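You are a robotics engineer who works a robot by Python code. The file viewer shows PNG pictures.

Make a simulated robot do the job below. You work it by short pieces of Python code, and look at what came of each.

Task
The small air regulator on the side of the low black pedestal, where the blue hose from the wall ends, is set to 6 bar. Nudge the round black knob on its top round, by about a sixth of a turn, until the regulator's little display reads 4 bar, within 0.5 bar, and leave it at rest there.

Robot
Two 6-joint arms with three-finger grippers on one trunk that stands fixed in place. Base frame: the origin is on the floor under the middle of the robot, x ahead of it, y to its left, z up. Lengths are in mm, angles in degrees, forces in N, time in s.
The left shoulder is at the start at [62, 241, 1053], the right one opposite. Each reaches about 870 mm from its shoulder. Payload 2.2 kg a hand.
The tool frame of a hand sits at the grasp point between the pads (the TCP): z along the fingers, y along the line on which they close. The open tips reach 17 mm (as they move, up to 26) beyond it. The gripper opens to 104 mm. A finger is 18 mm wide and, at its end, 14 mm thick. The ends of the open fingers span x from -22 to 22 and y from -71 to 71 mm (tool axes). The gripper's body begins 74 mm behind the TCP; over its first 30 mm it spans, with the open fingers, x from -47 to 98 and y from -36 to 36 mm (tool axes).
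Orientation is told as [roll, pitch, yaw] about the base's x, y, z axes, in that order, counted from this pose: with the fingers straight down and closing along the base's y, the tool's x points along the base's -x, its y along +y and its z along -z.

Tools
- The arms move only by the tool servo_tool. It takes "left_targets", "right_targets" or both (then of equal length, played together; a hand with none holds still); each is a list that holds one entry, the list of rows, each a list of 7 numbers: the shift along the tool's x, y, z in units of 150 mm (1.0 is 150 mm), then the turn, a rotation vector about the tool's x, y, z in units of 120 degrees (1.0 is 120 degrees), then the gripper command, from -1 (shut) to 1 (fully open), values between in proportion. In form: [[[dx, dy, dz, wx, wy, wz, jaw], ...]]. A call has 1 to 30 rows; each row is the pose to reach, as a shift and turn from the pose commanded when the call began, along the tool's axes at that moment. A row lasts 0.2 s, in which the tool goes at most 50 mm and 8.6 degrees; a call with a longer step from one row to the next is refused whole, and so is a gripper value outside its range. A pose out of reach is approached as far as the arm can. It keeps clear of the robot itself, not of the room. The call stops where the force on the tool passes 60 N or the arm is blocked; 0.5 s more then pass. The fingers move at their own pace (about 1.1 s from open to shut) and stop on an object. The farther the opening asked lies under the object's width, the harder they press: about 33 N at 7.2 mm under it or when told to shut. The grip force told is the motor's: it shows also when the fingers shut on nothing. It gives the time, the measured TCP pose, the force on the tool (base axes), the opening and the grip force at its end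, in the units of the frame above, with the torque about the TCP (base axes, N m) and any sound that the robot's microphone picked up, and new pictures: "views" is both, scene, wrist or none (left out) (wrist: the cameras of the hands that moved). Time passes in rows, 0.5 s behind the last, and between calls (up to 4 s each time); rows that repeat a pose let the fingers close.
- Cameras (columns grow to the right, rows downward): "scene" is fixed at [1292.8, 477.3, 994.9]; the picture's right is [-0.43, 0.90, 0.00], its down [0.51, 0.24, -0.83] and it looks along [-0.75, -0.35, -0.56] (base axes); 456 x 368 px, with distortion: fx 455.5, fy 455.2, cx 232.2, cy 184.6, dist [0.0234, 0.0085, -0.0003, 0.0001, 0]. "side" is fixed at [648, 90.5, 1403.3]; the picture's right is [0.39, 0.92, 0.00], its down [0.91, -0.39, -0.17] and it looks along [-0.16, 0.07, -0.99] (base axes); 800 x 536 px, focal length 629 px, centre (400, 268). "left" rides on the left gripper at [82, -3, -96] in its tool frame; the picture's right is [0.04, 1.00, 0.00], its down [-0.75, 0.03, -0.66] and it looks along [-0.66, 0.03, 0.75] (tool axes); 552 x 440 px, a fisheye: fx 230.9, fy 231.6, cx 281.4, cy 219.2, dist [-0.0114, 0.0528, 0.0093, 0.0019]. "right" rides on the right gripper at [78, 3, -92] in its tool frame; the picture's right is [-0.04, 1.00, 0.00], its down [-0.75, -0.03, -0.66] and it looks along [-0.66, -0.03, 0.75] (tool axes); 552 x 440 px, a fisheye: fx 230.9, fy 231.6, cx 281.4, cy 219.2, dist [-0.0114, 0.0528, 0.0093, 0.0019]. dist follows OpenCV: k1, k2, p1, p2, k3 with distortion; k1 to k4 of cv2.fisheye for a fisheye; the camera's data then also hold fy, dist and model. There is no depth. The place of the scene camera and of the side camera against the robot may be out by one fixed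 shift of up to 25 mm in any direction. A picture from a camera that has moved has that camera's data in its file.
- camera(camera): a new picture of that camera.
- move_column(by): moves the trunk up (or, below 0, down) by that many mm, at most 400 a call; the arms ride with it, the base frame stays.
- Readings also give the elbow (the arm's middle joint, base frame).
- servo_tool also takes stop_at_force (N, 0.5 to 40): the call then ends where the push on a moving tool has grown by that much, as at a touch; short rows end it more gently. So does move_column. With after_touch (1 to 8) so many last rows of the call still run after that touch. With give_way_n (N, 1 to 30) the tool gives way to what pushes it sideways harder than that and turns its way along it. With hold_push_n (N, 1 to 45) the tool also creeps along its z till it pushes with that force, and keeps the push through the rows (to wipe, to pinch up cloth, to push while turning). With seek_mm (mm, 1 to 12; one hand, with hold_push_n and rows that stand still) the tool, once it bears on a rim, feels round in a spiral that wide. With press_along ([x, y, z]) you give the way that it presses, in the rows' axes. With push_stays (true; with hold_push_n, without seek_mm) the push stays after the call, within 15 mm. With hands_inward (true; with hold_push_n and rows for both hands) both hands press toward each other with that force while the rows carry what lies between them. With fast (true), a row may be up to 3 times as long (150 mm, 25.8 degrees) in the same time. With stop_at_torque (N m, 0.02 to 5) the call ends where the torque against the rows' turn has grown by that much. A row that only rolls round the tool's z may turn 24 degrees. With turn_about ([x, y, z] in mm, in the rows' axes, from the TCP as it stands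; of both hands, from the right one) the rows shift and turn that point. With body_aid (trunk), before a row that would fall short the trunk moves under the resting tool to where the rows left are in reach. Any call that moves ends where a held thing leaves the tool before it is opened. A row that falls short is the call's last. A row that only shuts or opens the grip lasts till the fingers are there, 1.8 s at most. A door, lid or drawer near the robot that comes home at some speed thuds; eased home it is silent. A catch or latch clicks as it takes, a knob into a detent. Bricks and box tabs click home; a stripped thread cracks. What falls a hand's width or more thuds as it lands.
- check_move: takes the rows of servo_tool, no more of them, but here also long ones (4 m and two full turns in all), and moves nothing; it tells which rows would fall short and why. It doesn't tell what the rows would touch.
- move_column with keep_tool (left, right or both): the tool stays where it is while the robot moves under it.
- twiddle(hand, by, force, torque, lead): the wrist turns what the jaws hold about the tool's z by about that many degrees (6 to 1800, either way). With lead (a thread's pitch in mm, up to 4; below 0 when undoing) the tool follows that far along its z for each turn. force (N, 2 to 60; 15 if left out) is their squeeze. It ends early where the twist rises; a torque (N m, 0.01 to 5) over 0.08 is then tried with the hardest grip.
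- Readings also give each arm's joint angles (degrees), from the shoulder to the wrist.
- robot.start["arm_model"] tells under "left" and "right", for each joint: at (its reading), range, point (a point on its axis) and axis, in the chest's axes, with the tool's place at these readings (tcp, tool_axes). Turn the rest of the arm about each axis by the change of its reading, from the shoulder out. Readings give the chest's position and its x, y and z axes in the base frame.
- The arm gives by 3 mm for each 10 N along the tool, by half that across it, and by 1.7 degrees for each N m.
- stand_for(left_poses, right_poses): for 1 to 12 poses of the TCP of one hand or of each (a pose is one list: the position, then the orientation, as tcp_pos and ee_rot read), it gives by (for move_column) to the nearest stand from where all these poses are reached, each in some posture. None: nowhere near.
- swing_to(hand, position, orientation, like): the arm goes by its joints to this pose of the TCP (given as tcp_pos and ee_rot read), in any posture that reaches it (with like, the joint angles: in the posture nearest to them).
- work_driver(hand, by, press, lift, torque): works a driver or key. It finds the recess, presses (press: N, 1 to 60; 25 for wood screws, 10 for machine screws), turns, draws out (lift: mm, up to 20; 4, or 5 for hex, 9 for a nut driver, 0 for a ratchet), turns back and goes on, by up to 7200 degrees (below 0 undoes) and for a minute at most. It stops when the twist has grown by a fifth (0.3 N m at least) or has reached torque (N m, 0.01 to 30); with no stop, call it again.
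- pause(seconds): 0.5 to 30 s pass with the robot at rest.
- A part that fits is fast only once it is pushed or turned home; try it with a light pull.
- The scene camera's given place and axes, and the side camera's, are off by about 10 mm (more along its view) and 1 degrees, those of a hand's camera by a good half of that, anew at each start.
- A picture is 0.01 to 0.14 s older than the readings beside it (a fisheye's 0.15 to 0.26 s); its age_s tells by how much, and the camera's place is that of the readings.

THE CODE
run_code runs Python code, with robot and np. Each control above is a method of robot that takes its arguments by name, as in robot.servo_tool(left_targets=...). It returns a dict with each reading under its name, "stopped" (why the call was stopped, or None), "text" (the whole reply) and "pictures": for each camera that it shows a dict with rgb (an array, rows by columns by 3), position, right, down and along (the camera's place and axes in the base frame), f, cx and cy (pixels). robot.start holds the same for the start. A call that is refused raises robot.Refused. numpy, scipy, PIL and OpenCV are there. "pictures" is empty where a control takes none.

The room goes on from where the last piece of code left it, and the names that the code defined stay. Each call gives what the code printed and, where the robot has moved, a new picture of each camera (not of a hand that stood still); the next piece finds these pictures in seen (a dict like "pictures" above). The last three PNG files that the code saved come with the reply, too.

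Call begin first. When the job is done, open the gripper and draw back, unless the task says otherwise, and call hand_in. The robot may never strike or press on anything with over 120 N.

Request:
begin()

```text
The code runs in /workdir/runs/start0.
t: 0.0
left_tcp_pos: [394.7, 450.7, 616.3]
left_ee_rot: [-0.1, 0.0, 0.0]
left_ft_force: [0.4, -0.5, -0.3]
left_ft_torque: [-0.01, 0.02, -0.01]
left_gripper_width: 104.1
left_gripper_force: 0.0
left_joint angles: [6.0, 45.7, 0.0, 104.5, 46.0, -96.8, 10.4]
left_elbow: [79.0, 487.5, 811.8]
right_tcp_pos: [628.9, -241.1, 723.9]
right_ee_rot: [0.0, 0.0, 0.0]
right_ft_force: [0.2, 0.6, 0.4]
right_ft_torque: [-0.04, 0.02, 0.01]
right_gripper_width: 104.0
right_gripper_force: 0.1
right_joint angles: [54.5, 0.0, 0.0, 69.2, 0.0, -114.4, 0.0]
right_elbow: [326.0, -237.7, 833.3]
trunk travel left (down, up): [-248.0, 493.0]
chest position: [42.0, 0.4, 1056.1]
chest axes: [[0.9867, 0.0, -0.1627], [0.0, 1.0, -0.0001], [0.1627, 0.0001, 0.9867]]
at 0 s; pictures: scene, right, left, side
```

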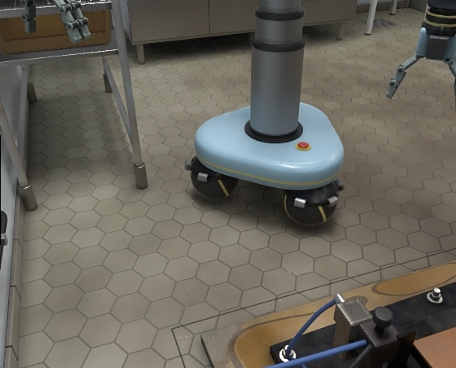

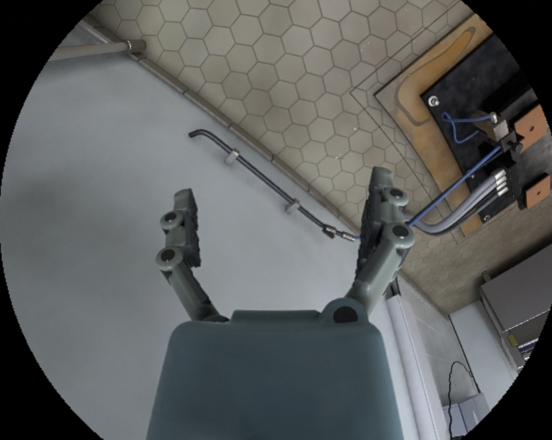

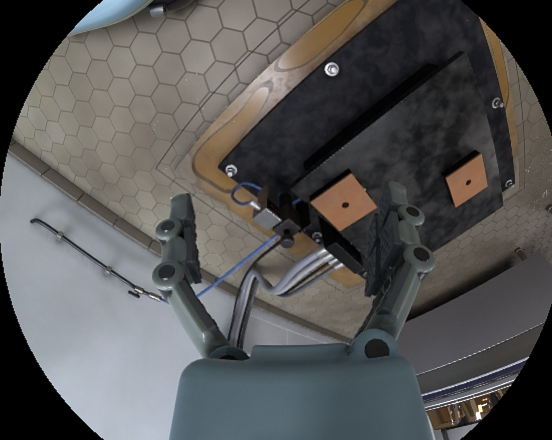

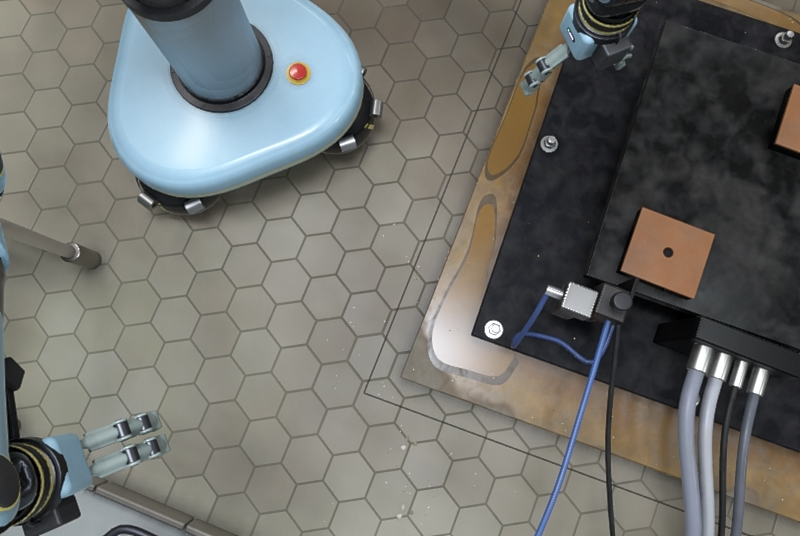

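```python
from PIL import Image
import cv2, os
print(robot.start.keys())
P=robot.start['pictures']
for k,v in P.items():
    print(k,{a:(b if a!='rgb' else b.shape) for a,b in v.items()})
def crop(p,x0,y0,x1,y1,s,name):
    im=Image.fromarray(p['rgb'].astype(np.uint8)).crop((x0,y0,x1,y1))
    im=im.resize(((x1-x0)*s,(y1-y0)*s),Image.BICUBIC); im.save(name)
crop(P['side'],500,240,700,400,5,'a.png')
crop(P['scene'],270,270,456,368,5,'b.png')
crop(P['left'],210,160,370,300,6,'c.png')
print(robot.start['arm_model'])
```

```text
dict_keys(['stopped', 'text', 't', 'left_tcp_pos', 'left_ee_rot', 'left_ft_force', 'left_ft_torque', 'left_gripper_width', 'left_gripper_force', 'left_joint angles', 'left_elbow', 'right_tcp_pos', 'right_ee_rot', 'right_ft_force', 'right_ft_torque', 'right_gripper_width', 'right_gripper_force', 'right_joint angles', 'right_elbow', 'trunk travel left (down, up)', 'chest position', 'chest axes', 'pictures', 'arm_model'])
scene {'position': array([1292.8,  477.3,  994.9]), 'right': array([-0.4275,  0.904 ,  0.    ]), 'down': array([ 0.5096,  0.241 , -0.826 ]), 'along': array([-0.7467, -0.3531, -0.5637]), 'f': 455.5, 'cx': 232.2, 'cy': 184.6, 'fy': 455.2, 'dist': array([ 0.0234,  0.0085, -0.0003,  0.0001,  0.    ]), 'model': 'radial', 'age_s': 0.094, 'rgb': (368, 456, 3)}
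right {'position': array([ 549.5, -238.2,  816.3]), 'right': array([3.970e-02, 9.992e-01, 9.000e-04]), 'down': array([ 0.7549, -0.0306,  0.6552]), 'along': array([ 0.6547, -0.0253, -0.7555]), 'f': 230.9, 'cx': 281.4, 'cy': 219.2, 'fy': 231.6, 'dist': array([-0.0114,  0.0528,  0.0093,  0.0019]), 'model': 'fisheye', 'age_s': 0.21, 'rgb': (440, 552, 3)}
left {'position': array([312. , 447.5, 712.1]), 'right': array([-3.790e-02,  9.993e-01, -3.000e-04]), 'down': array([0.7536, 0.0287, 0.6568]), 'along': array([ 0.6564,  0.0246, -0.7541]), 'f': 230.9, 'cx': 281.4, 'cy': 219.2, 'fy': 231.6, 'dist': array([-0.0114,  0.0528,  0.0093,  0.0019]), 'model': 'fisheye', 'age_s': 0.199, 'rgb': (440, 552, 3)}
side {'position': array([ 648. ,   90.5, 1403.3]), 'right': array([0.3914, 0.9202, 0.    ]), 'down': array([ 0.907 , -0.3858, -0.1689]), 'along': array([-0.1555,  0.0661, -0.9856]), 'f': 628.7, 'cx': 400.0, 'cy': 268.0, 'age_s': 0.086, 'rgb': (536, 800, 3)}
{'left': {'at': [5.96, 45.7, 0.0, 104.54, 46.01, -96.77, 10.42], 'range': [[-66.0, 170.0], [-23.0, 147.0], [0.0, 0.0], [2.0, 144.0], [-164.0, 164.0], [-115.0, 115.0], [-172.0, 172.0]], 'point': [[19.5, 170.1, 0.2], [19.5, 241.0, 0.2], [27.0, 314.7, -71.3], [74.7, 486.7, -235.0], [180.2, 489.6, -226.7], [383.7, 450.9, -167.4], [392.6, 450.9, -221.7]], 'axis': [[0.0, -1.0, -0.0001], [0.9946, 0.0, 0.1043], [0.0, 0.0, 0.0], [0.0746, -0.6983, -0.7119], [-0.9444, 0.1797, -0.2752], [-0.1785, -0.9835, -0.0296], [-0.1627, -0.0001, 0.9867]], 'slides': [False, False, False, False, False, False, False], 'tcp': [418.2, 450.9, -376.8], 'tool_axes': [[-0.9867, 0.0001, -0.1627], [0.0001, 1.0, 0.0001], [0.1627, 0.0001, -0.9867]]}, 'right': {'at': [54.55, 0.0, 0.0, 69.19, 0.0, -114.41, 0.0], 'range': [[-66.0, 170.0], [-23.0, 147.0], [0.0, 0.0], [2.0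, 144.0], [-164.0, 164.0], [-115.0, 115.0], [-172.0, 172.0]], 'point': [[19.5, -170.4, 0.2], [19.5, -241.3, 0.2], [103.4, -241.3, -59.5], [316.8, -241.3, -174.0], [418.0, -241.3, -142.9], [597.1, -241.3, -23.2], [606.0, -241.3, -77.5]], 'axis': [[0.0, -1.0, -0.0001], [-0.5797, 0.0001, -0.8149], [0.0, 0.0, 0.0], [0.0, -1.0, -0.0001], [0.8314, -0.0001, 0.5557], [0.0, -1.0, -0.0001], [0.1626, 0.0001, -0.9867]], 'slides': [False, False, False, False, False, False, False], 'tcp': [631.6, -241.3, -232.6], 'tool_axes': [[-0.9867, 0.0, -0.1626], [0.0, 1.0, 0.0001], [0.1626, 0.0001, -0.9867]]}}
at 0 s; pictures: a.png, b.png, c.png
```

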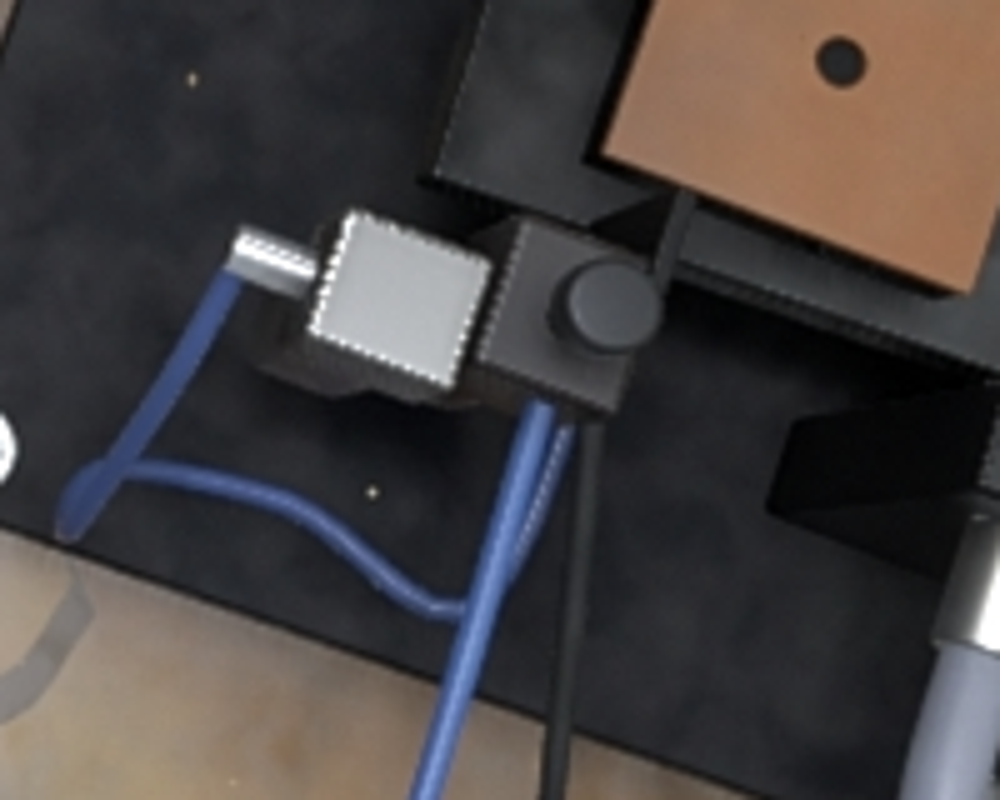

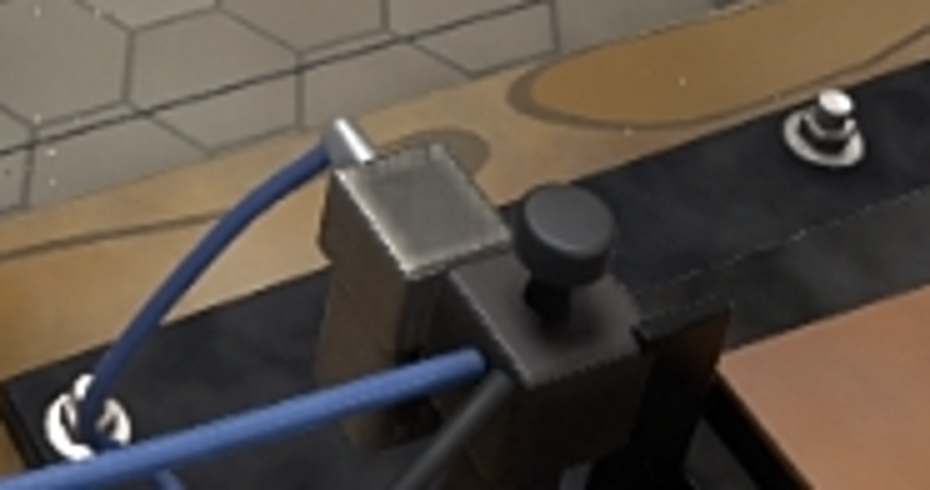

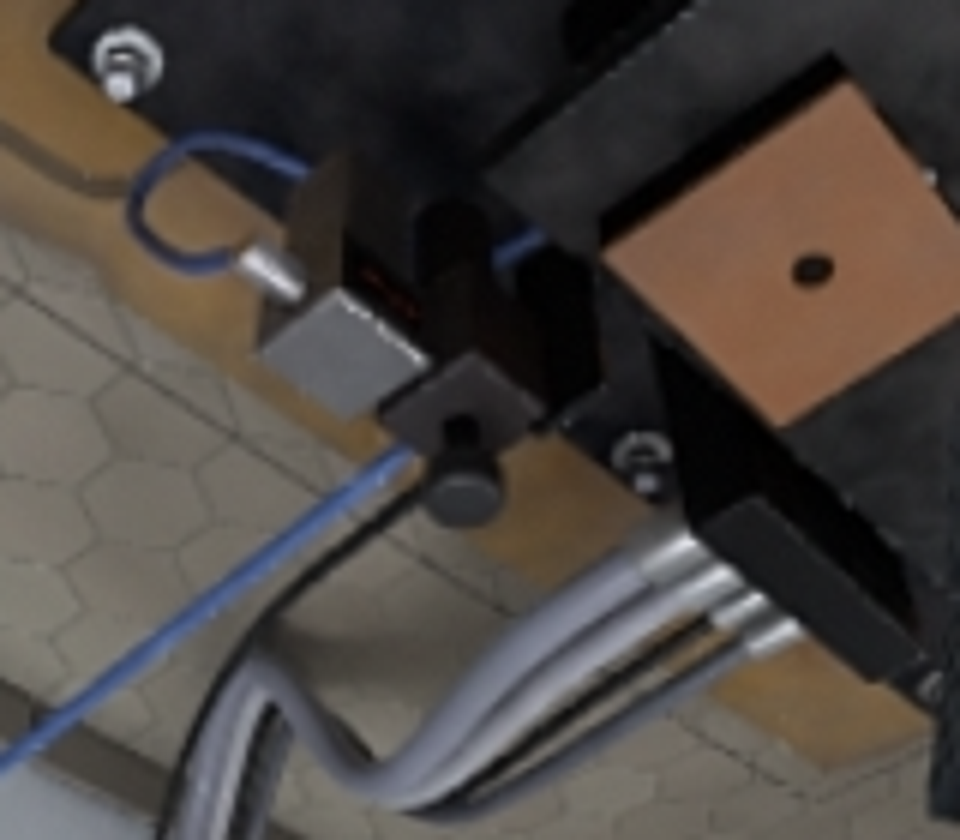

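```python
def ray(p,u,v):
    m=p.get('model')
    K=np.array([[p['f'],0,p['cx']],[0,p.get('fy',p['f']),p['cy']],[0,0,1.]])
    pt=np.array([[[u,v]]],float)
    if m=='fisheye': x,y=cv2.fisheye.undistortPoints(pt,K,np.array(p['dist'],float)).ravel()
    elif m=='radial': x,y=cv2.undistortPoints(pt,K,np.array(p['dist'],float)).ravel()
    else: x,y=(u-p['cx'])/p['f'],(v-p['cy'])/p['f']
    d=x*np.array(p['right'])+y*np.array(p['down'])+np.array(p['along'])
    return np.array(p['position'],float),d/np.linalg.norm(d)
def proj(p,X):
    X=np.atleast_2d(np.array(X,float))-p['position']
    c=np.stack([X@p['right'],X@p['down'],X@p['along']],1)
    K=np.array([[p['f'],0,p['cx']],[0,p.get('fy',p['f']),p['cy']],[0,0,1.]])
    m=p.get('model')
    if m=='fisheye': return cv2.fisheye.projectPoints(c[None],np.zeros(3),np.zeros(3),K,np.array(p['dist'],float))[0].reshape(-1,2)
    return cv2.projectPoints(c,np.zeros(3),np.zeros(3),K,np.array(p.get('dist',np.zeros(5)),float))[0].reshape(-1,2)
def tri(rs):
    A=np.zeros((3,3));b=np.zeros(3)
    for o,d in rs:
        M=np.eye(3)-np.outer(d,d);A+=M;b+=M@o
    X=np.linalg.solve(A,b)
    return X.round(1),[round(float(np.linalg.norm(np.cross(X-o,d))),1) for o,d in rs]
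def c2(x0,y0,s,u,v): return (x0+u/s-0.5,y0+v/s-0.5)
S=lambda u,v: ray(P['side'],*c2(500,240,5,u,v))
C=lambda u,v: ray(P['scene'],*c2(270,270,5,u,v))
L=lambda u,v: ray(P['left'],*c2(210,160,6,u,v))
print('knob top',tri([S(614,306),C(569,220),L(465,499)]))
print('grey corner robot/out',tri([S(354,211),C(441,146),L(341,289)]))
print('grey corner wall/out',tri([S(310,332),C(337,172),L(259,352)]))
print('grey corner wall/in',tri([S(452,389),C(410,275),L(346,417)]))
print('grey corner robot/in',tri([S(491,261),C(517,243),L(430,364)]))
print('dark corner wall/in',tri([S(614,413),C(528,387)]))
print('dark corner robot/out',tri([S(524,221),L(472,352)]))
print('copper',tri([S(604,153),C(720,355),L(604,257)]))
print('copper ctr',tri([S(840,62),L(812,270)]))
```

```text
knob top (array([686.9, 481.6, 353.6]), [7.2, 8.1, 8.7])
grey corner robot/out (array([624.5, 431.4, 305.5]), [9.5, 8.5, 8.6])
grey corner wall/out (array([656.3, 398.6, 306.3]), [8.6, 7.8, 7.7])
grey corner wall/in (array([692.5, 434.5, 304.9]), [7.3, 7.9, 8.5])
grey corner robot/in (array([659.8, 467. , 306. ]), [9.9, 9.0, 9.5])
dark corner wall/in (array([716. , 489.5, 288.6]), [0.3, 0.3])
dark corner robot/out (array([641.6, 475.3, 329.8]), [0.7, 0.7])
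copper (array([640.4, 541. , 259.4]), [10.2, 12.5, 12.5])
copper ctr (array([633.5, 616.6, 285.8]), [5.7, 5.7])
at 0 s; pictures: none, as the robot has not moved
```

```python
from scipy.spatial.transform import Rotation as Rot
R0=np.diag([-1.,1,-1])
def RM(rpy): return Rot.from_euler('xyz',rpy,degrees=True).as_matrix()@R0
def onz(r,z):
    o,d=r; return (o+d*(z-o[2])/d[2]).round(0)
for uv in [(97,480),(215,528)]: print('wall foot',onz(ray(P['side'],*uv),0))
for uv in [(70,20),(200,100),(330,205)]: print('wall foot R',onz(ray(P['right'],*uv),0))
print('pipe end', tri([ray(P['right'],191,134),ray(P['left'],32,221)]))
print('valve', tri([ray(P['right'],330,232),ray(P['left'],134,293)]))
print('knob', tri([ray(P['right'],518,147),L(465,499)]))
for poses in ([[687,482,345,0,0,-45]],[[687,482,345,0,0,-15],[687,482,345,0,0,-75],[687,482,450,0,0,-45]], [[560,540,400,0,0,-45]]):
    try:
        r=robot.stand_for(left_poses=poses); print(r['text'])
    except Exception as e: print(e)
crop(P['right'],150,80,552,300,3,'a.png')
```

```text
wall foot [ 596. -593.    0.]
wall foot [ 787. -394.    0.]
wall foot R [ 297. -976.    0.]
wall foot R [ 687. -532.    0.]
wall foot R [1181.  -43.    0.]
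pipe end (array([ 723.5, -468.3,  286.5]), [3.1, 3.1])
valve (array([1042.2, -106.2,  325.9]), [8.5, 8.5])
knob (array([721.3, 475.4, 323.2]), [3.6, 3.6])
by: None
by: None
by: -200.0
at 0 s; pictures: scene, side, a.png
```

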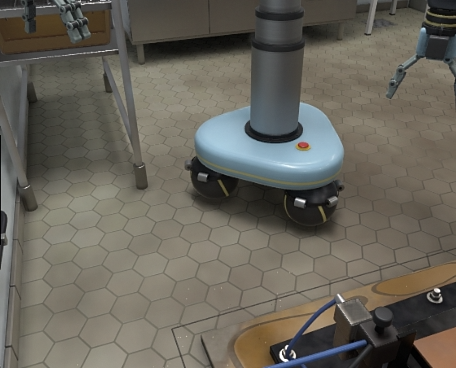

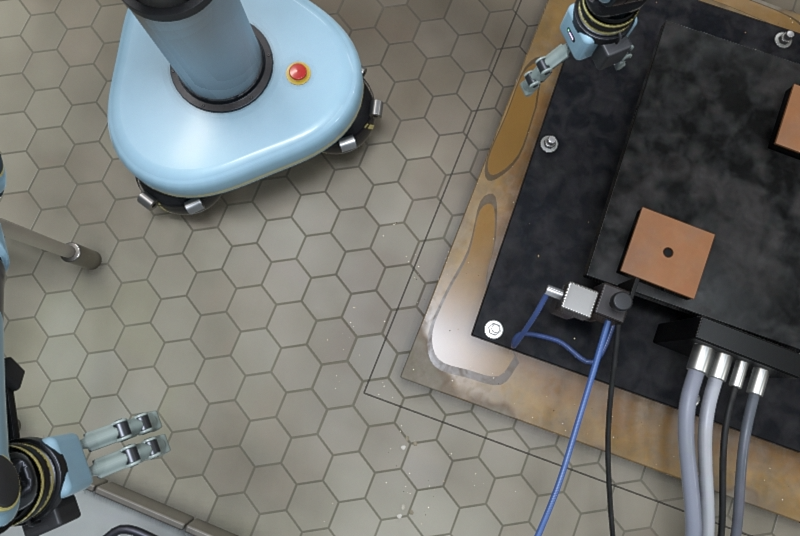

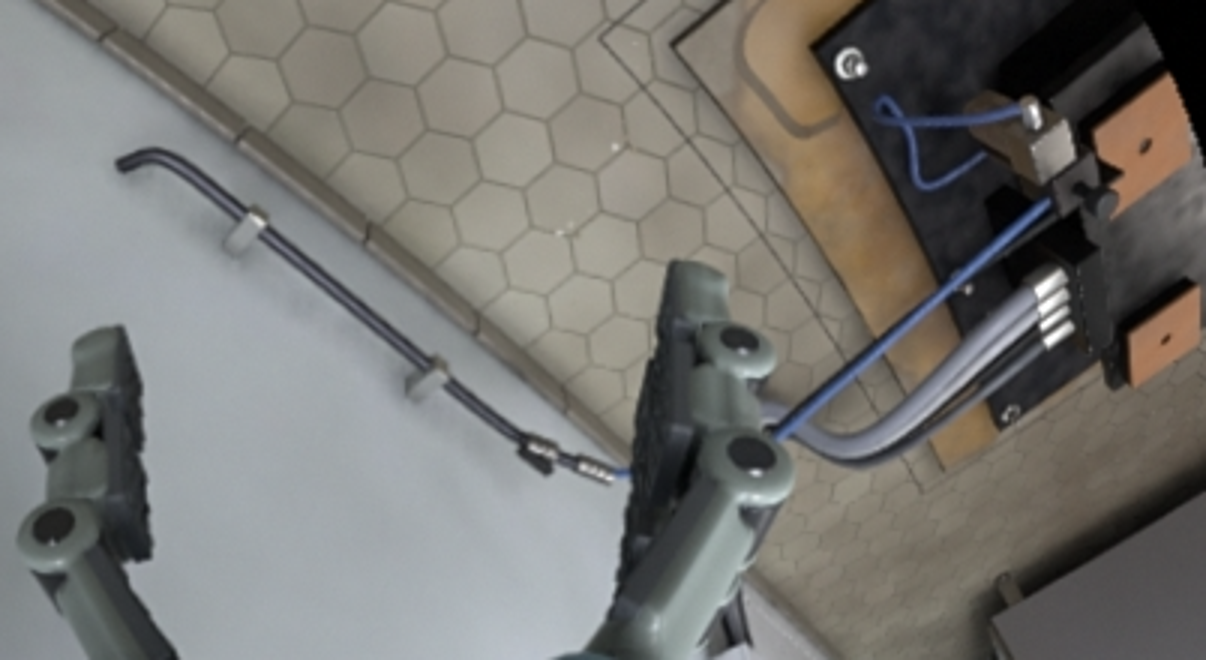

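```python
def sf(poses):
    try: return robot.stand_for(left_poses=poses)['text'].split('\n')[0]
    except Exception as e: return str(e)
for K in ([700,480,330],):
  for pitch in (-15,-25,-35,-45,-60):
    print(pitch,[ (yaw,sf([K+[0,pitch,yaw]])) for yaw in (-45,-15,20,50,80)])
print(RM([0,-30,0]))
```

```text
-15 [(-45, 'by: None'), (-15, 'by: None'), (20, 'by: None'), (50, 'by: None'), (80, 'by: None')]
-25 [(-45, 'by: None'), (-15, 'by: None'), (20, 'by: -200.0'), (50, 'by: None'), (80, 'by: None')]
-35 [(-45, 'by: None'), (-15, 'by: None'), (20, 'by: -200.0'), (50, 'by: -200.0'), (80, 'by: None')]
-45 [(-45, 'by: None'), (-15, 'by: None'), (20, 'by: -200.0'), (50, 'by: -200.0'), (80, 'by: None')]
-60 [(-45, 'by: None'), (-15, 'by: None'), (20, 'by: -200.0'), (50, 'by: -200.0'), (80, 'by: None')]
[[-0.8660254  0.         0.5      ]
 [ 0.         1.         0.       ]
 [-0.5        0.        -0.8660254]]
at 0 s; pictures: scene, side
```

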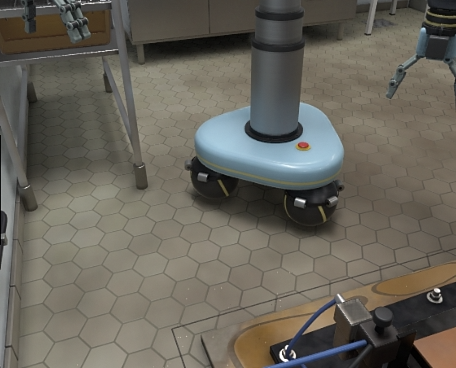

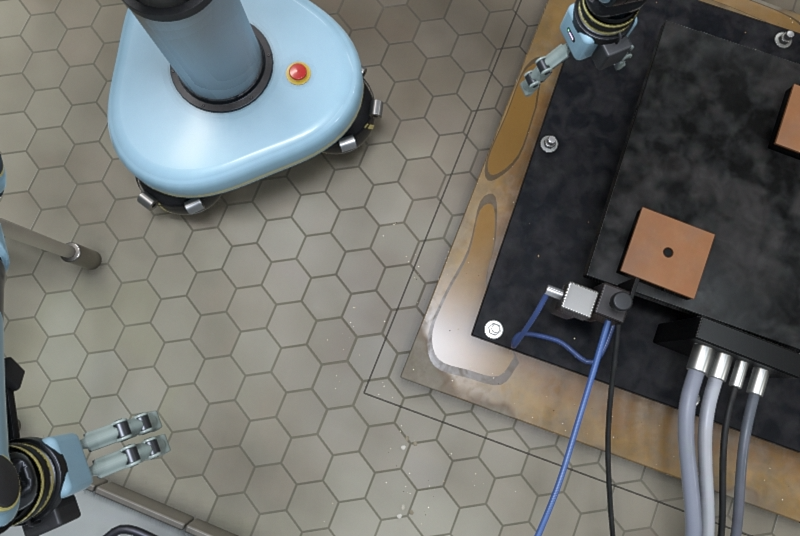

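```python
r=robot.move_column(by=-120,keep_tool='left'); print(r['text'])
```

```text
t: 2.1
left_tcp_pos: [394.0, 451.6, 617.6]
left_ee_rot: [-0.1, 0.0, 0.0]
left_ft_force: [-0.3, 0.8, -1.1]
left_ft_torque: [0.02, 0.03, 0.0]
left_gripper_width: 104.1
left_gripper_force: 0.1
left_joint angles: [3.6, 76.1, 0.0, 119.1, 71.9, -85.9, 28.2]
left_elbow: [103.7, 576.4, 863.9]
left hand out of reach, approached as far as the arm can: row 1
right_tcp_pos: [618.9, -240.8, 567.6]
right_ee_rot: [-0.1, 5.3, 0.0]
right_ft_force: [0.1, -0.5, -0.4]
right_ft_torque: [-0.01, 0.0, 0.01]
right_gripper_width: 104.0
right_gripper_force: 0.0
right_joint angles: [54.7, 0.0, 0.0, 70.8, -0.1, -114.8, 0.0]
right_elbow: [328.6, -241.3, 702.8]
trunk travel left (down, up): [-145.0, 597.0]
chest position: [71.9, 0.2, 953.4]
chest axes: [[0.962, -0.0001, -0.2731], [0.0, 1.0, -0.0001], [0.2731, 0.0001, 0.962]]
at 2 s; pictures: scene, right, side
```

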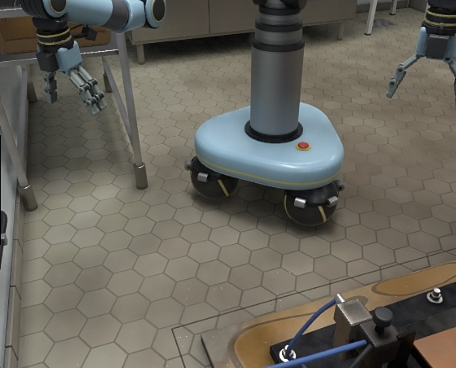

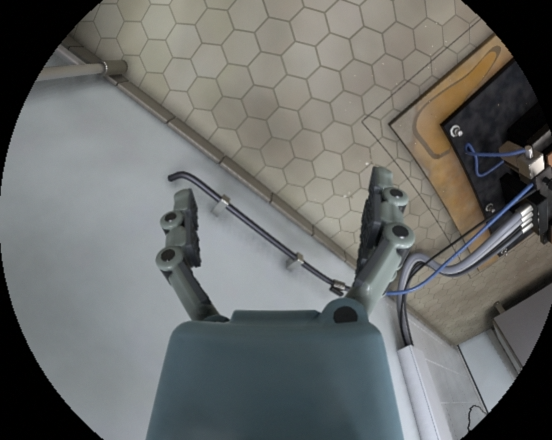

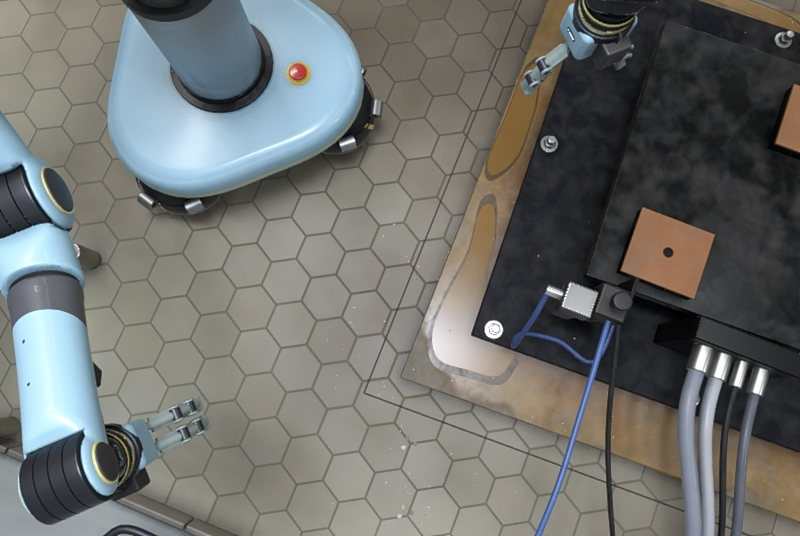

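```python
last=r
def pose(hand,r=None):
    r=r or last
    return np.array(r[hand+'_tcp_pos'],float),RM(r[hand+'_ee_rot'])
def mkrows(p0,Ra,p1,Rb,jaw,step=30,astep=6,hold=1):
    d=Ra.T@(np.array(p1,float)-p0); w=Rot.from_matrix(Ra.T@Rb).as_rotvec(degrees=True)
    n=int(max(1,np.ceil(np.linalg.norm(d)/step),np.ceil(np.linalg.norm(w)/astep)))
    rows=[list(d*i/n/150)+list(w*i/n/120)+[jaw] for i in range(1,n+1)]
    return [[float(x) for x in q] for q in rows+[rows[-1]]*hold]
def show(r,hand='left'):
    print('t',r['t'],'stopped',r['stopped'],*[f"{k}={r[hand+'_'+k]}" for k in ('tcp_pos','ee_rot','ft_force','ft_torque','gripper_width','gripper_force','joint angles')])
    for l in r['text'].split('\n'):
        if not l.startswith(('t:','left_','right_','chest','at ')): print('  ',l)
def goto(hand,pos,rpy,jaw=1,step=30,astep=6,views='wrist',check=False,**kw):
    global last
    p0,Ra=pose(hand)
    rows=mkrows(p0,Ra,pos,RM(rpy),jaw,step,astep)
    if check:
        print(robot.check_move(**{hand+'_targets':[rows]})['text']); return
    last=robot.servo_tool(**{hand+'_targets':[rows]},views=views,**kw)
    show(last,hand); return last
r=goto('left',[500,480,540],[0,-30,0])
V1=r['pictures']['left']
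last=r=robot.move_column(by=-145,keep_tool='left'); print(r['text'])
```

```text
t 3.7 stopped None tcp_pos=[498.7, 481.2, 539.1] ee_rot=[-0.2, -29.8, 0.1] ft_force=[0.3, -0.2, -0.2] ft_torque=[0.01, 0.01, 0.03] gripper_width=104.1 gripper_force=0.0 joint angles=[3.8, 56.9, 0.0, 105.7, 47.5, -57.8, 15.5]
   left joints allow a turn about the tool's z of: [180.0, -150.0]
   trunk travel left (down, up): [-145.0, 597.0]
t: 5.2
left_tcp_pos: [498.7, 481.3, 539.5]
left_ee_rot: [0.1, -30.0, 0.0]
left_ft_force: [0.2, -0.5, 0.4]
left_ft_torque: [0.0, 0.0, 0.02]
left_gripper_width: 104.1
left_gripper_force: 0.1
left_joint angles: [-2.6, 76.4, 0.0, 113.1, 53.5, -48.3, 30.9]
left_elbow: [102.3, 578.4, 814.9]
left hand out of reach, approached as far as the arm can: row 1
right_tcp_pos: [610.1, -242.3, 493.3]
right_ee_rot: [-0.2, 8.1, 0.0]
right_ft_force: [-0.2, 0.2, 0.3]
right_ft_torque: [0.01, -0.02, 0.02]
right_gripper_width: 104.0
right_gripper_force: 0.0
right_joint angles: [54.9, 0.0, 0.0, 71.3, -0.1, -115.0, 0.0]
right_elbow: [328.8, -240.0, 639.3]
trunk travel left (down, up): [-100.0, 642.0]
chest position: [87.3, -0.5, 907.9]
chest axes: [[0.9435, -0.0001, -0.3313], [0.0, 1.0, -0.0002], [0.3313, 0.0002, 0.9435]]
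at 5 s; pictures: scene, right, left, side
```

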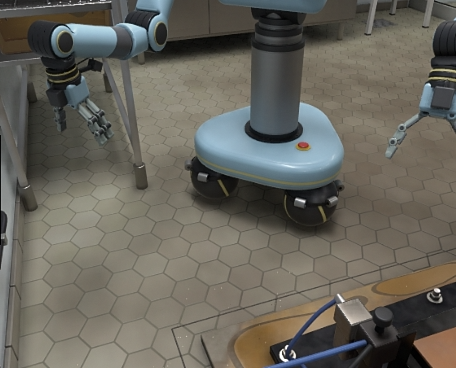

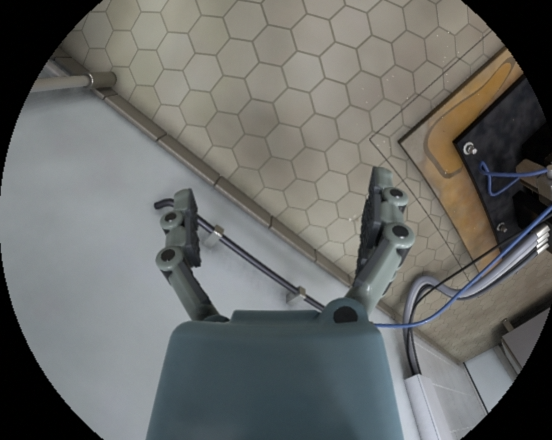

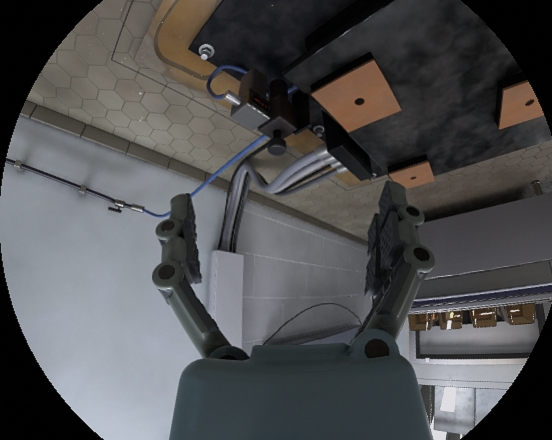

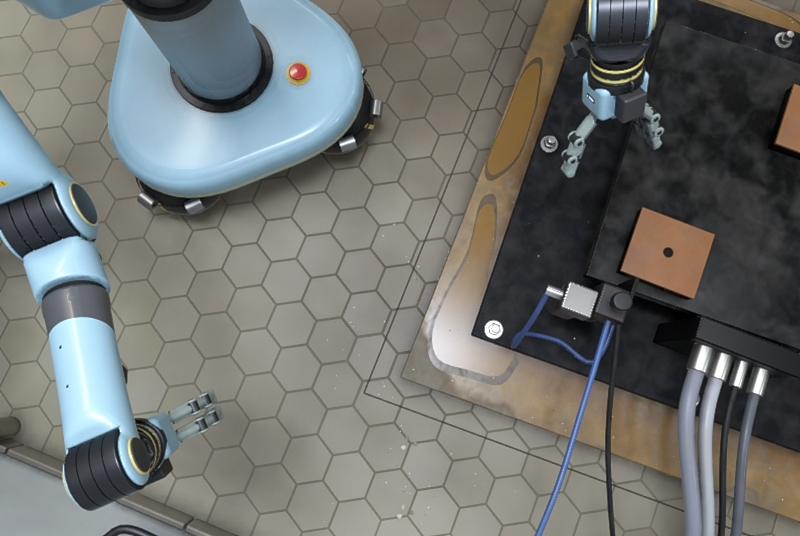

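```python
r=goto('left',[590,490,450],[0,-30,0])
V2=r['pictures']['left']
last=r=robot.move_column(by=-100,keep_tool='left'); print(r['text'])
V3=robot.camera(camera='left')['pictures']['left']
crop(V3,180,60,380,240,5,'a.png')
```

```text
t 7.5 stopped None tcp_pos=[590.3, 491.5, 451.3] ee_rot=[0.1, -30.0, 0.0] ft_force=[0.1, 0.0, -0.3] ft_torque=[0.0, 0.0, 0.02] gripper_width=104.1 gripper_force=0.1 joint angles=[26.0, 38.9, 0.0, 85.6, 40.0, -63.3, -3.0]
   left joints allow a turn about the tool's z of: [170.0, -170.0]
   trunk travel left (down, up): [-100.0, 642.0]
t: 9.7
left_tcp_pos: [589.7, 492.1, 451.1]
left_ee_rot: [0.1, -30.0, 0.0]
left_ft_force: [0.2, 1.0, 0.2]
left_ft_torque: [-0.01, 0.01, 0.02]
left_gripper_width: 104.1
left_gripper_force: 0.1
left_joint angles: [27.2, 57.5, 0.0, 103.9, 51.6, -67.2, 12.9]
left_elbow: [168.5, 535.3, 617.5]
right_tcp_pos: [580.8, -241.6, 320.5]
right_ee_rot: [-0.2, 16.7, 0.0]
right_ft_force: [0.3, -1.0, -0.3]
right_ft_torque: [0.01, -0.03, -0.04]
right_gripper_width: 104.0
right_gripper_force: 0.0
right_joint angles: [55.2, 0.0, 0.0, 71.3, -0.1, -114.9, 0.1]
right_elbow: [325.7, -240.1, 507.0]
trunk travel left (down, up): [0.0, 742.0]
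chest position: [123.4, 0.5, 809.7]
chest axes: [[0.8819, -0.0001, -0.4714], [0.0, 1.0, -0.0002], [0.4714, 0.0002, 0.8819]]
the right hand was carried 31.0 mm aside
at 10 s; pictures: scene, right, left, side, a.png
```

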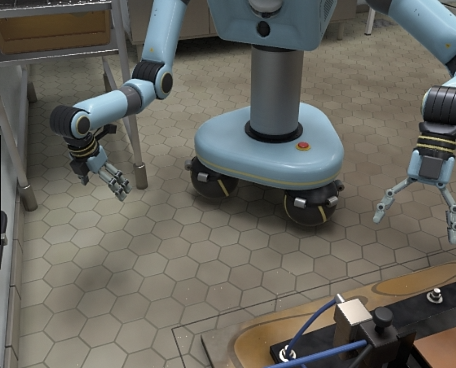

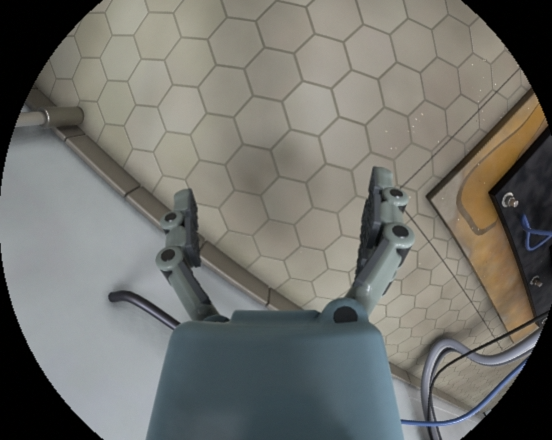

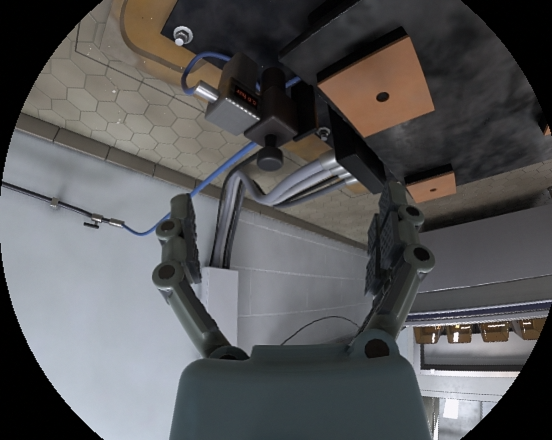

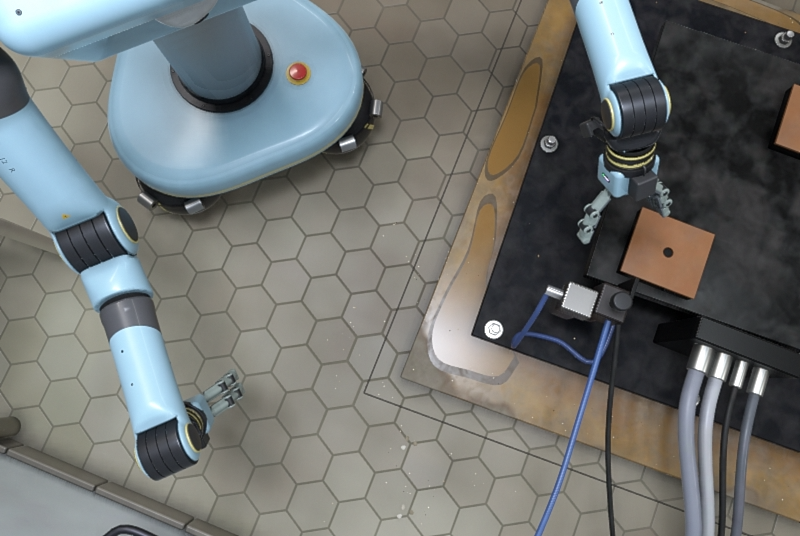

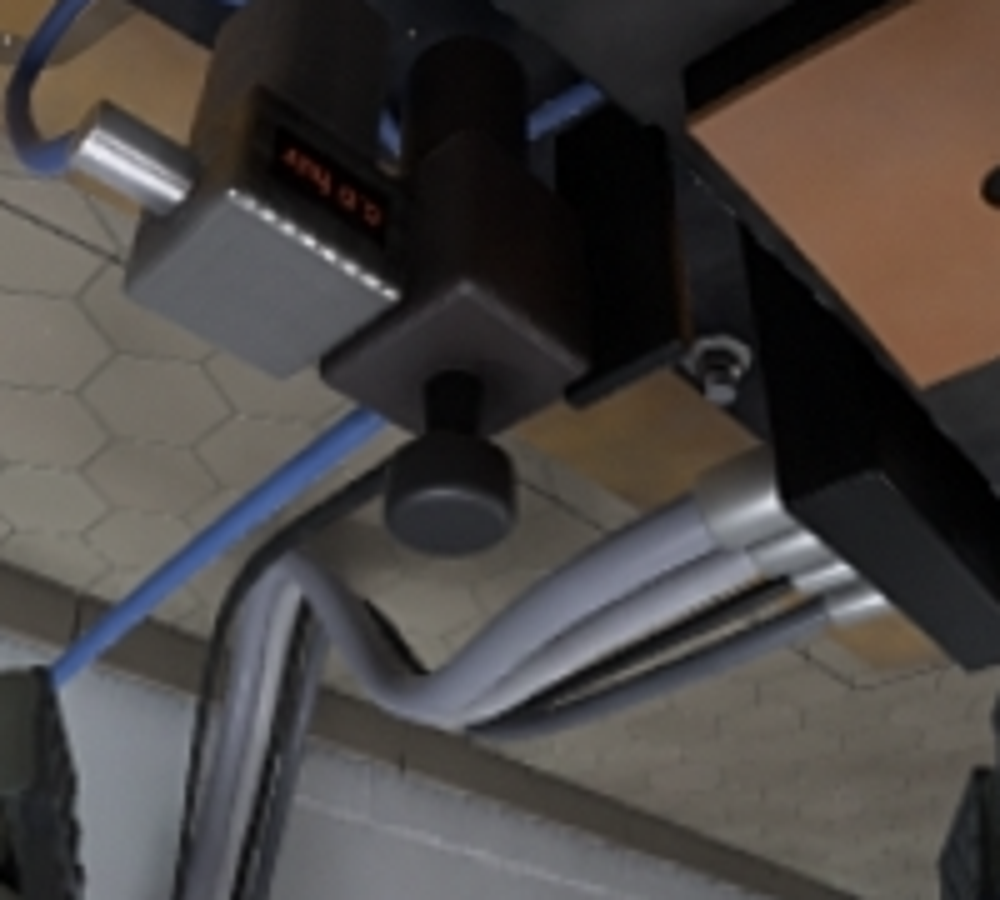

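```python
r=goto('left',[620,560,430],[0,-30,-15]); V4=r['pictures']['left']
r=goto('left',[640,410,430],[0,-30,25]); V5=r['pictures']['left']
def cropat(p,X,half,s,name):
    u,v=proj(p,X)[0]; x0,y0=int(u)-half,int(v)-half
    crop(p,x0,y0,x0+2*half,y0+2*half,s,name); print(name,x0,y0,s); return x0,y0,s
a4=cropat(V4,[690,475,310],80,6,'a.png'); a5=cropat(V5,[690,475,310],80,6,'b.png')
```

```text
t 11.0 stopped None tcp_pos=[618.6, 557.9, 430.9] ee_rot=[0.1, -30.1, -15.1] ft_force=[1.1, 0.0, 0.3] ft_torque=[0.0, -0.01, -0.02] gripper_width=104.1 gripper_force=0.1 joint angles=[38.0, 54.5, 0.0, 80.8, 65.7, -66.8, -24.7]
   left joints allow a turn about the tool's z of: [140.0, -190.0]
   trunk travel left (down, up): [0.0, 742.0]
t 13.1 stopped None tcp_pos=[638.3, 411.3, 428.1] ee_rot=[-0.1, -29.7, 25.1] ft_force=[-0.2, 0.6, 0.8] ft_torque=[-0.01, -0.02, 0.01] gripper_width=104.1 gripper_force=0.0 joint angles=[41.9, 24.6, 0.0, 102.4, 11.9, -88.7, 27.6]
   left joints allow a turn about the tool's z of: [200.0, -140.0]
   trunk travel left (down, up): [0.0, 742.0]
a.png 146 60 6
b.png 233 56 6
at 13 s; pictures: scene, left, side, a.png, b.png
```

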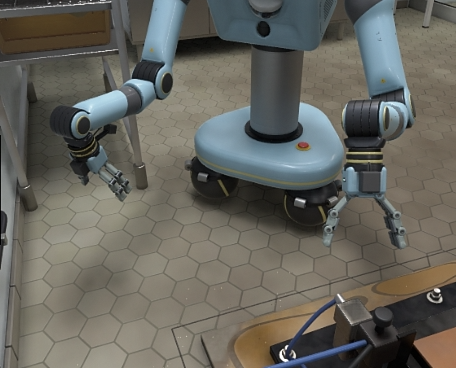

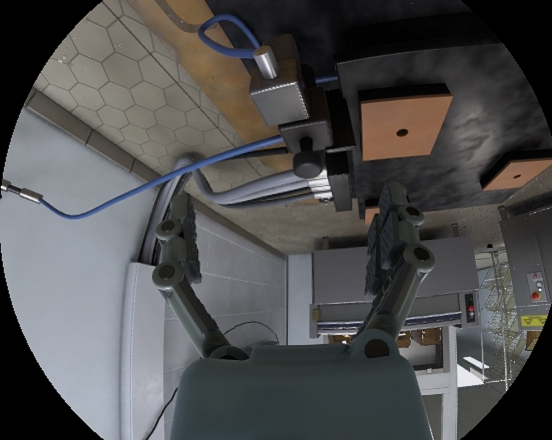

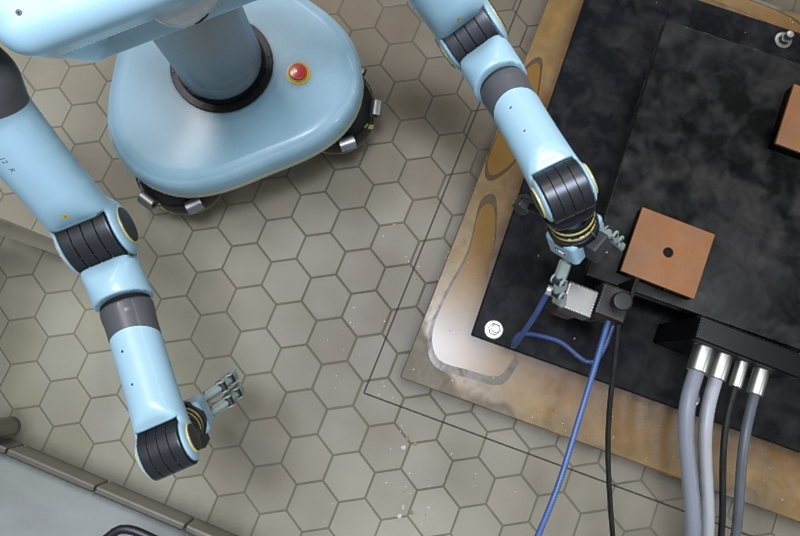

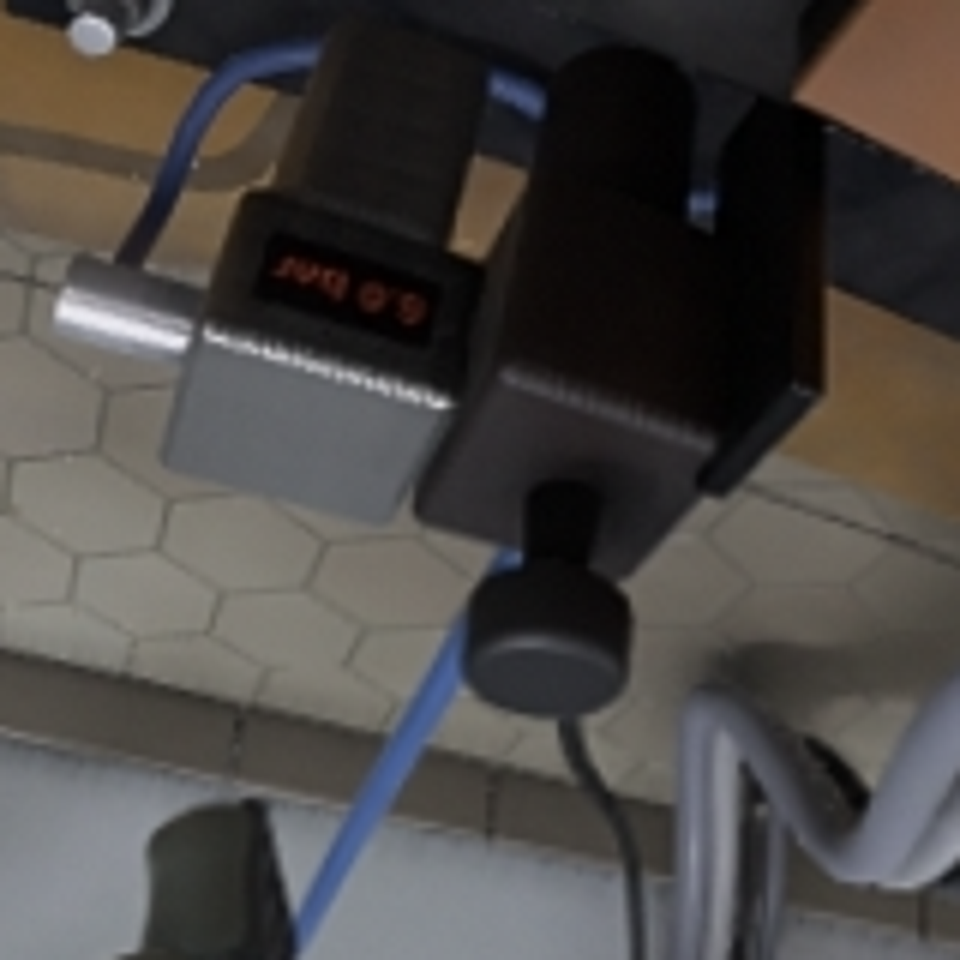

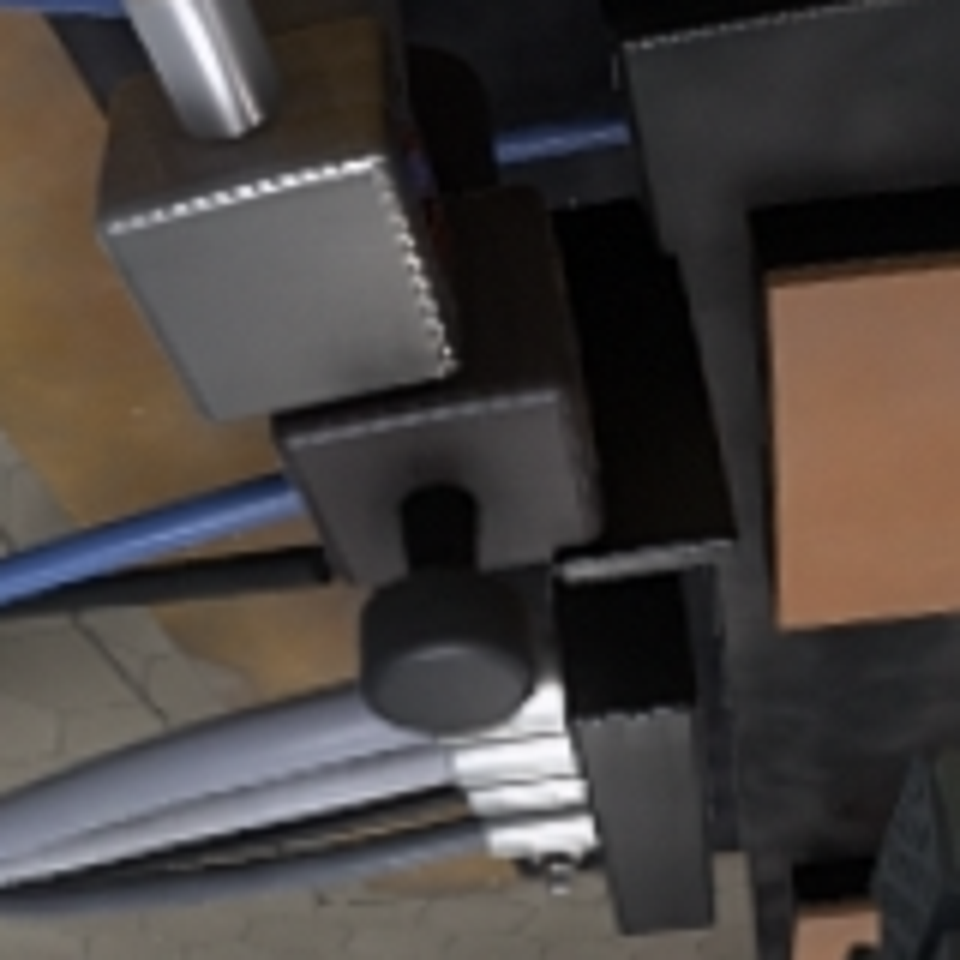

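```python
A=lambda u,v: ray(V4,*c2(*a4,u,v)); B=lambda u,v: ray(V5,*c2(*a5,u,v)); D=lambda u,v: ray(V3,*c2(180,60,5,u,v))
print('knob top',tri([A(546,678),B(447,692),D(450,522)]), tri([A(546,678),B(447,692),D(450,522),L(465,499)]))
print('grey robot/out',tri([A(203,331),B(380,160),D(232,192)]))
print('grey robot/in',tri([A(452,404),B(455,372),D(399,295)]))
print('grey wall/out',tri([A(163,463),B(103,230),D(127,290)]))
print('grey wall/in',tri([A(386,524),B(215,420),D(280,378)]))
print('dark robot/out',tri([A(505,371),B(560,392),D(467,284)]))
print('dark robot/in',tri([A(714,441),B(600,532),D(586,367)]))
print('dark wall/out',tri([A(416,512),B(284,440),D(322,371)]))
print('bracket',tri([A(815,390),B(733,542),D(686,343)]))
print('copper',tri([A(793,97),B(768,287),D(691,125)]))
K,_=tri([A(546,678),B(447,692),D(450,522)])
for f,a,b in ((A,(463,655),(630,665)),(B,(360,665),(535,665)),(D,(384,505),(516,505))):
    o,d1=f(*a);_,d2=f(*b); print('diam',np.arccos(d1@d2)*np.linalg.norm(K-[0,0,3]-o))
```

```text
knob top (array([713.9, 480.5, 338.9]), [1.2, 0.5, 1.6]) (array([713. , 479.2, 338.7]), [2.7, 1.7, 0.7, 4.1])
grey robot/out (array([648.1, 429.2, 290.6]), [1.0, 0.7, 1.6])
grey robot/in (array([684.6, 465.8, 289.4]), [1.2, 0.6, 1.6])
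grey wall/out (array([680.4, 396.4, 290.4]), [0.6, 1.2, 1.7])
grey wall/in (array([717.5, 432.5, 289.7]), [1.4, 1.0, 2.2])
dark robot/out (array([675.4, 482.5, 293.6]), [0.7, 0.5, 1.2])
dark robot/in (array([705.4, 514.4, 293.4]), [1.1, 0.6, 1.6])
dark wall/out (array([711.3, 444.6, 293.5]), [1.0, 1.5, 2.4])
bracket (array([690.9, 538.2, 295.9]), [1.9, 0.6, 1.7])
copper (array([665.8, 539. , 238. ]), [1.0, 0.8, 1.8])
diam 32.80880476677386
diam 32.248856291229906
diam 32.861763270034515
at 13 s; pictures: none, as the robot has not moved
```

```python
def chk(pos,rpy):
    p0,Ra=pose('left')
    rows=mkrows(p0,Ra,pos,RM(rpy),1,step=1e4,astep=1e3,hold=0)
    return robot.check_move(left_targets=[rows])['text'].replace('\n',' | ')
for pitch in (-15,-20,-25,-30,-35,-45):
    for yaw in (-20,-10,0,15,30,45,60):
        print(pitch,yaw,chk([714,480.5,330],[0,pitch,yaw])[:170])
```

```text
-15 -20 every row is in reach
-15 -10 every row is in reach
-15 0 every row is in reach
-15 15 every row is in reach
-15 30 every row is in reach
-15 45 every row is in reach
-15 60 every row is in reach
-20 -20 every row is in reach
-20 -10 every row is in reach
-20 0 every row is in reach
-20 15 every row is in reach
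-20 30 every row is in reach
-20 45 every row is in reach
-20 60 every row is in reach
-25 -20 every row is in reach
-25 -10 every row is in reach
-25 0 every row is in reach
-25 15 every row is in reach
-25 30 every row is in reach
-25 45 every row is in reach
-25 60 every row is in reach
-30 -20 every row is in reach
-30 -10 every row is in reach
-30 0 every row is in reach
-30 15 every row is in reach
-30 30 every row is in reach
-30 45 every row is in reach
-30 60 every row is in reach
-35 -20 every row is in reach
-35 -10 every row is in reach
-35 0 every row is in reach
-35 15 every row is in reach
-35 30 every row is in reach
-35 45 every row is in reach
-35 60 every row is in reach
-45 -20 every row is in reach
-45 -10 every row is in reach
-45 0 every row is in reach
-45 15 every row is in reach
-45 30 every row is in reach
-45 45 every row is in reach
-45 60 every row is in reach
at 13 s; pictures: scene, side
```

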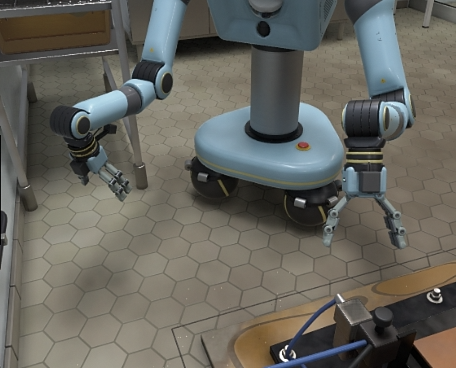

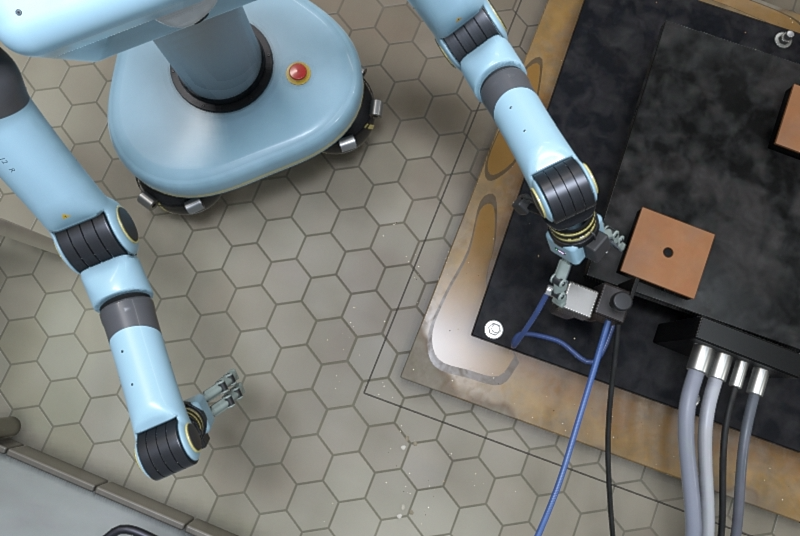

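```python
for pitch in (0,-5,-10,-15):
    print(pitch,[(yaw,chk([714,480.5,330],[0,pitch,yaw])[:60]) for yaw in (-75,-60,-45,-30,0,20)])
```

```text
0 [(-75, 'left hand would fall short: row 1 (row 1: the arm is stretch'), (-60, 'left hand would fall short: row 1 (row 1: the arm is stretch'), (-45, 'left hand would fall short: row 1 (row 1: the arm is stretch'), (-30, 'left hand would fall short: row 1 (row 1: the arm is stretch'), (0, 'left hand would fall short: row 1 (row 1: the arm is stretch'), (20, 'left hand would fall short: row 1 (row 1: the arm is stretch')]
-5 [(-75, 'left hand would fall short: row 1 (row 1: the arm is stretch'), (-60, 'left hand would fall short: row 1 (row 1: the arm is stretch'), (-45, 'left hand would fall short: row 1 (row 1: the arm is stretch'), (-30, 'every row is in reach'), (0, 'every row is in reach'), (20, 'every row is in reach')]
-10 [(-75, 'left hand would fall short: row 1 (row 1: the arm is stretch'), (-60, 'left hand would fall short: row 1 (row 1: the arm is stretch'), (-45, 'every row is in reach'), (-30, 'every row is in reach'), (0, 'every row is in reach'), (20, 'every row is in reach')]
-15 [(-75, 'left hand would fall short: row 1 (row 1: the arm is stretch'), (-60, 'left hand would fall short: row 1 (row 1: the arm is stretch'), (-45, 'every row is in reach'), (-30, 'every row is in reach'), (0, 'every row is in reach'), (20, 'every row is in reach')]
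at 13 s; pictures: scene, side
```

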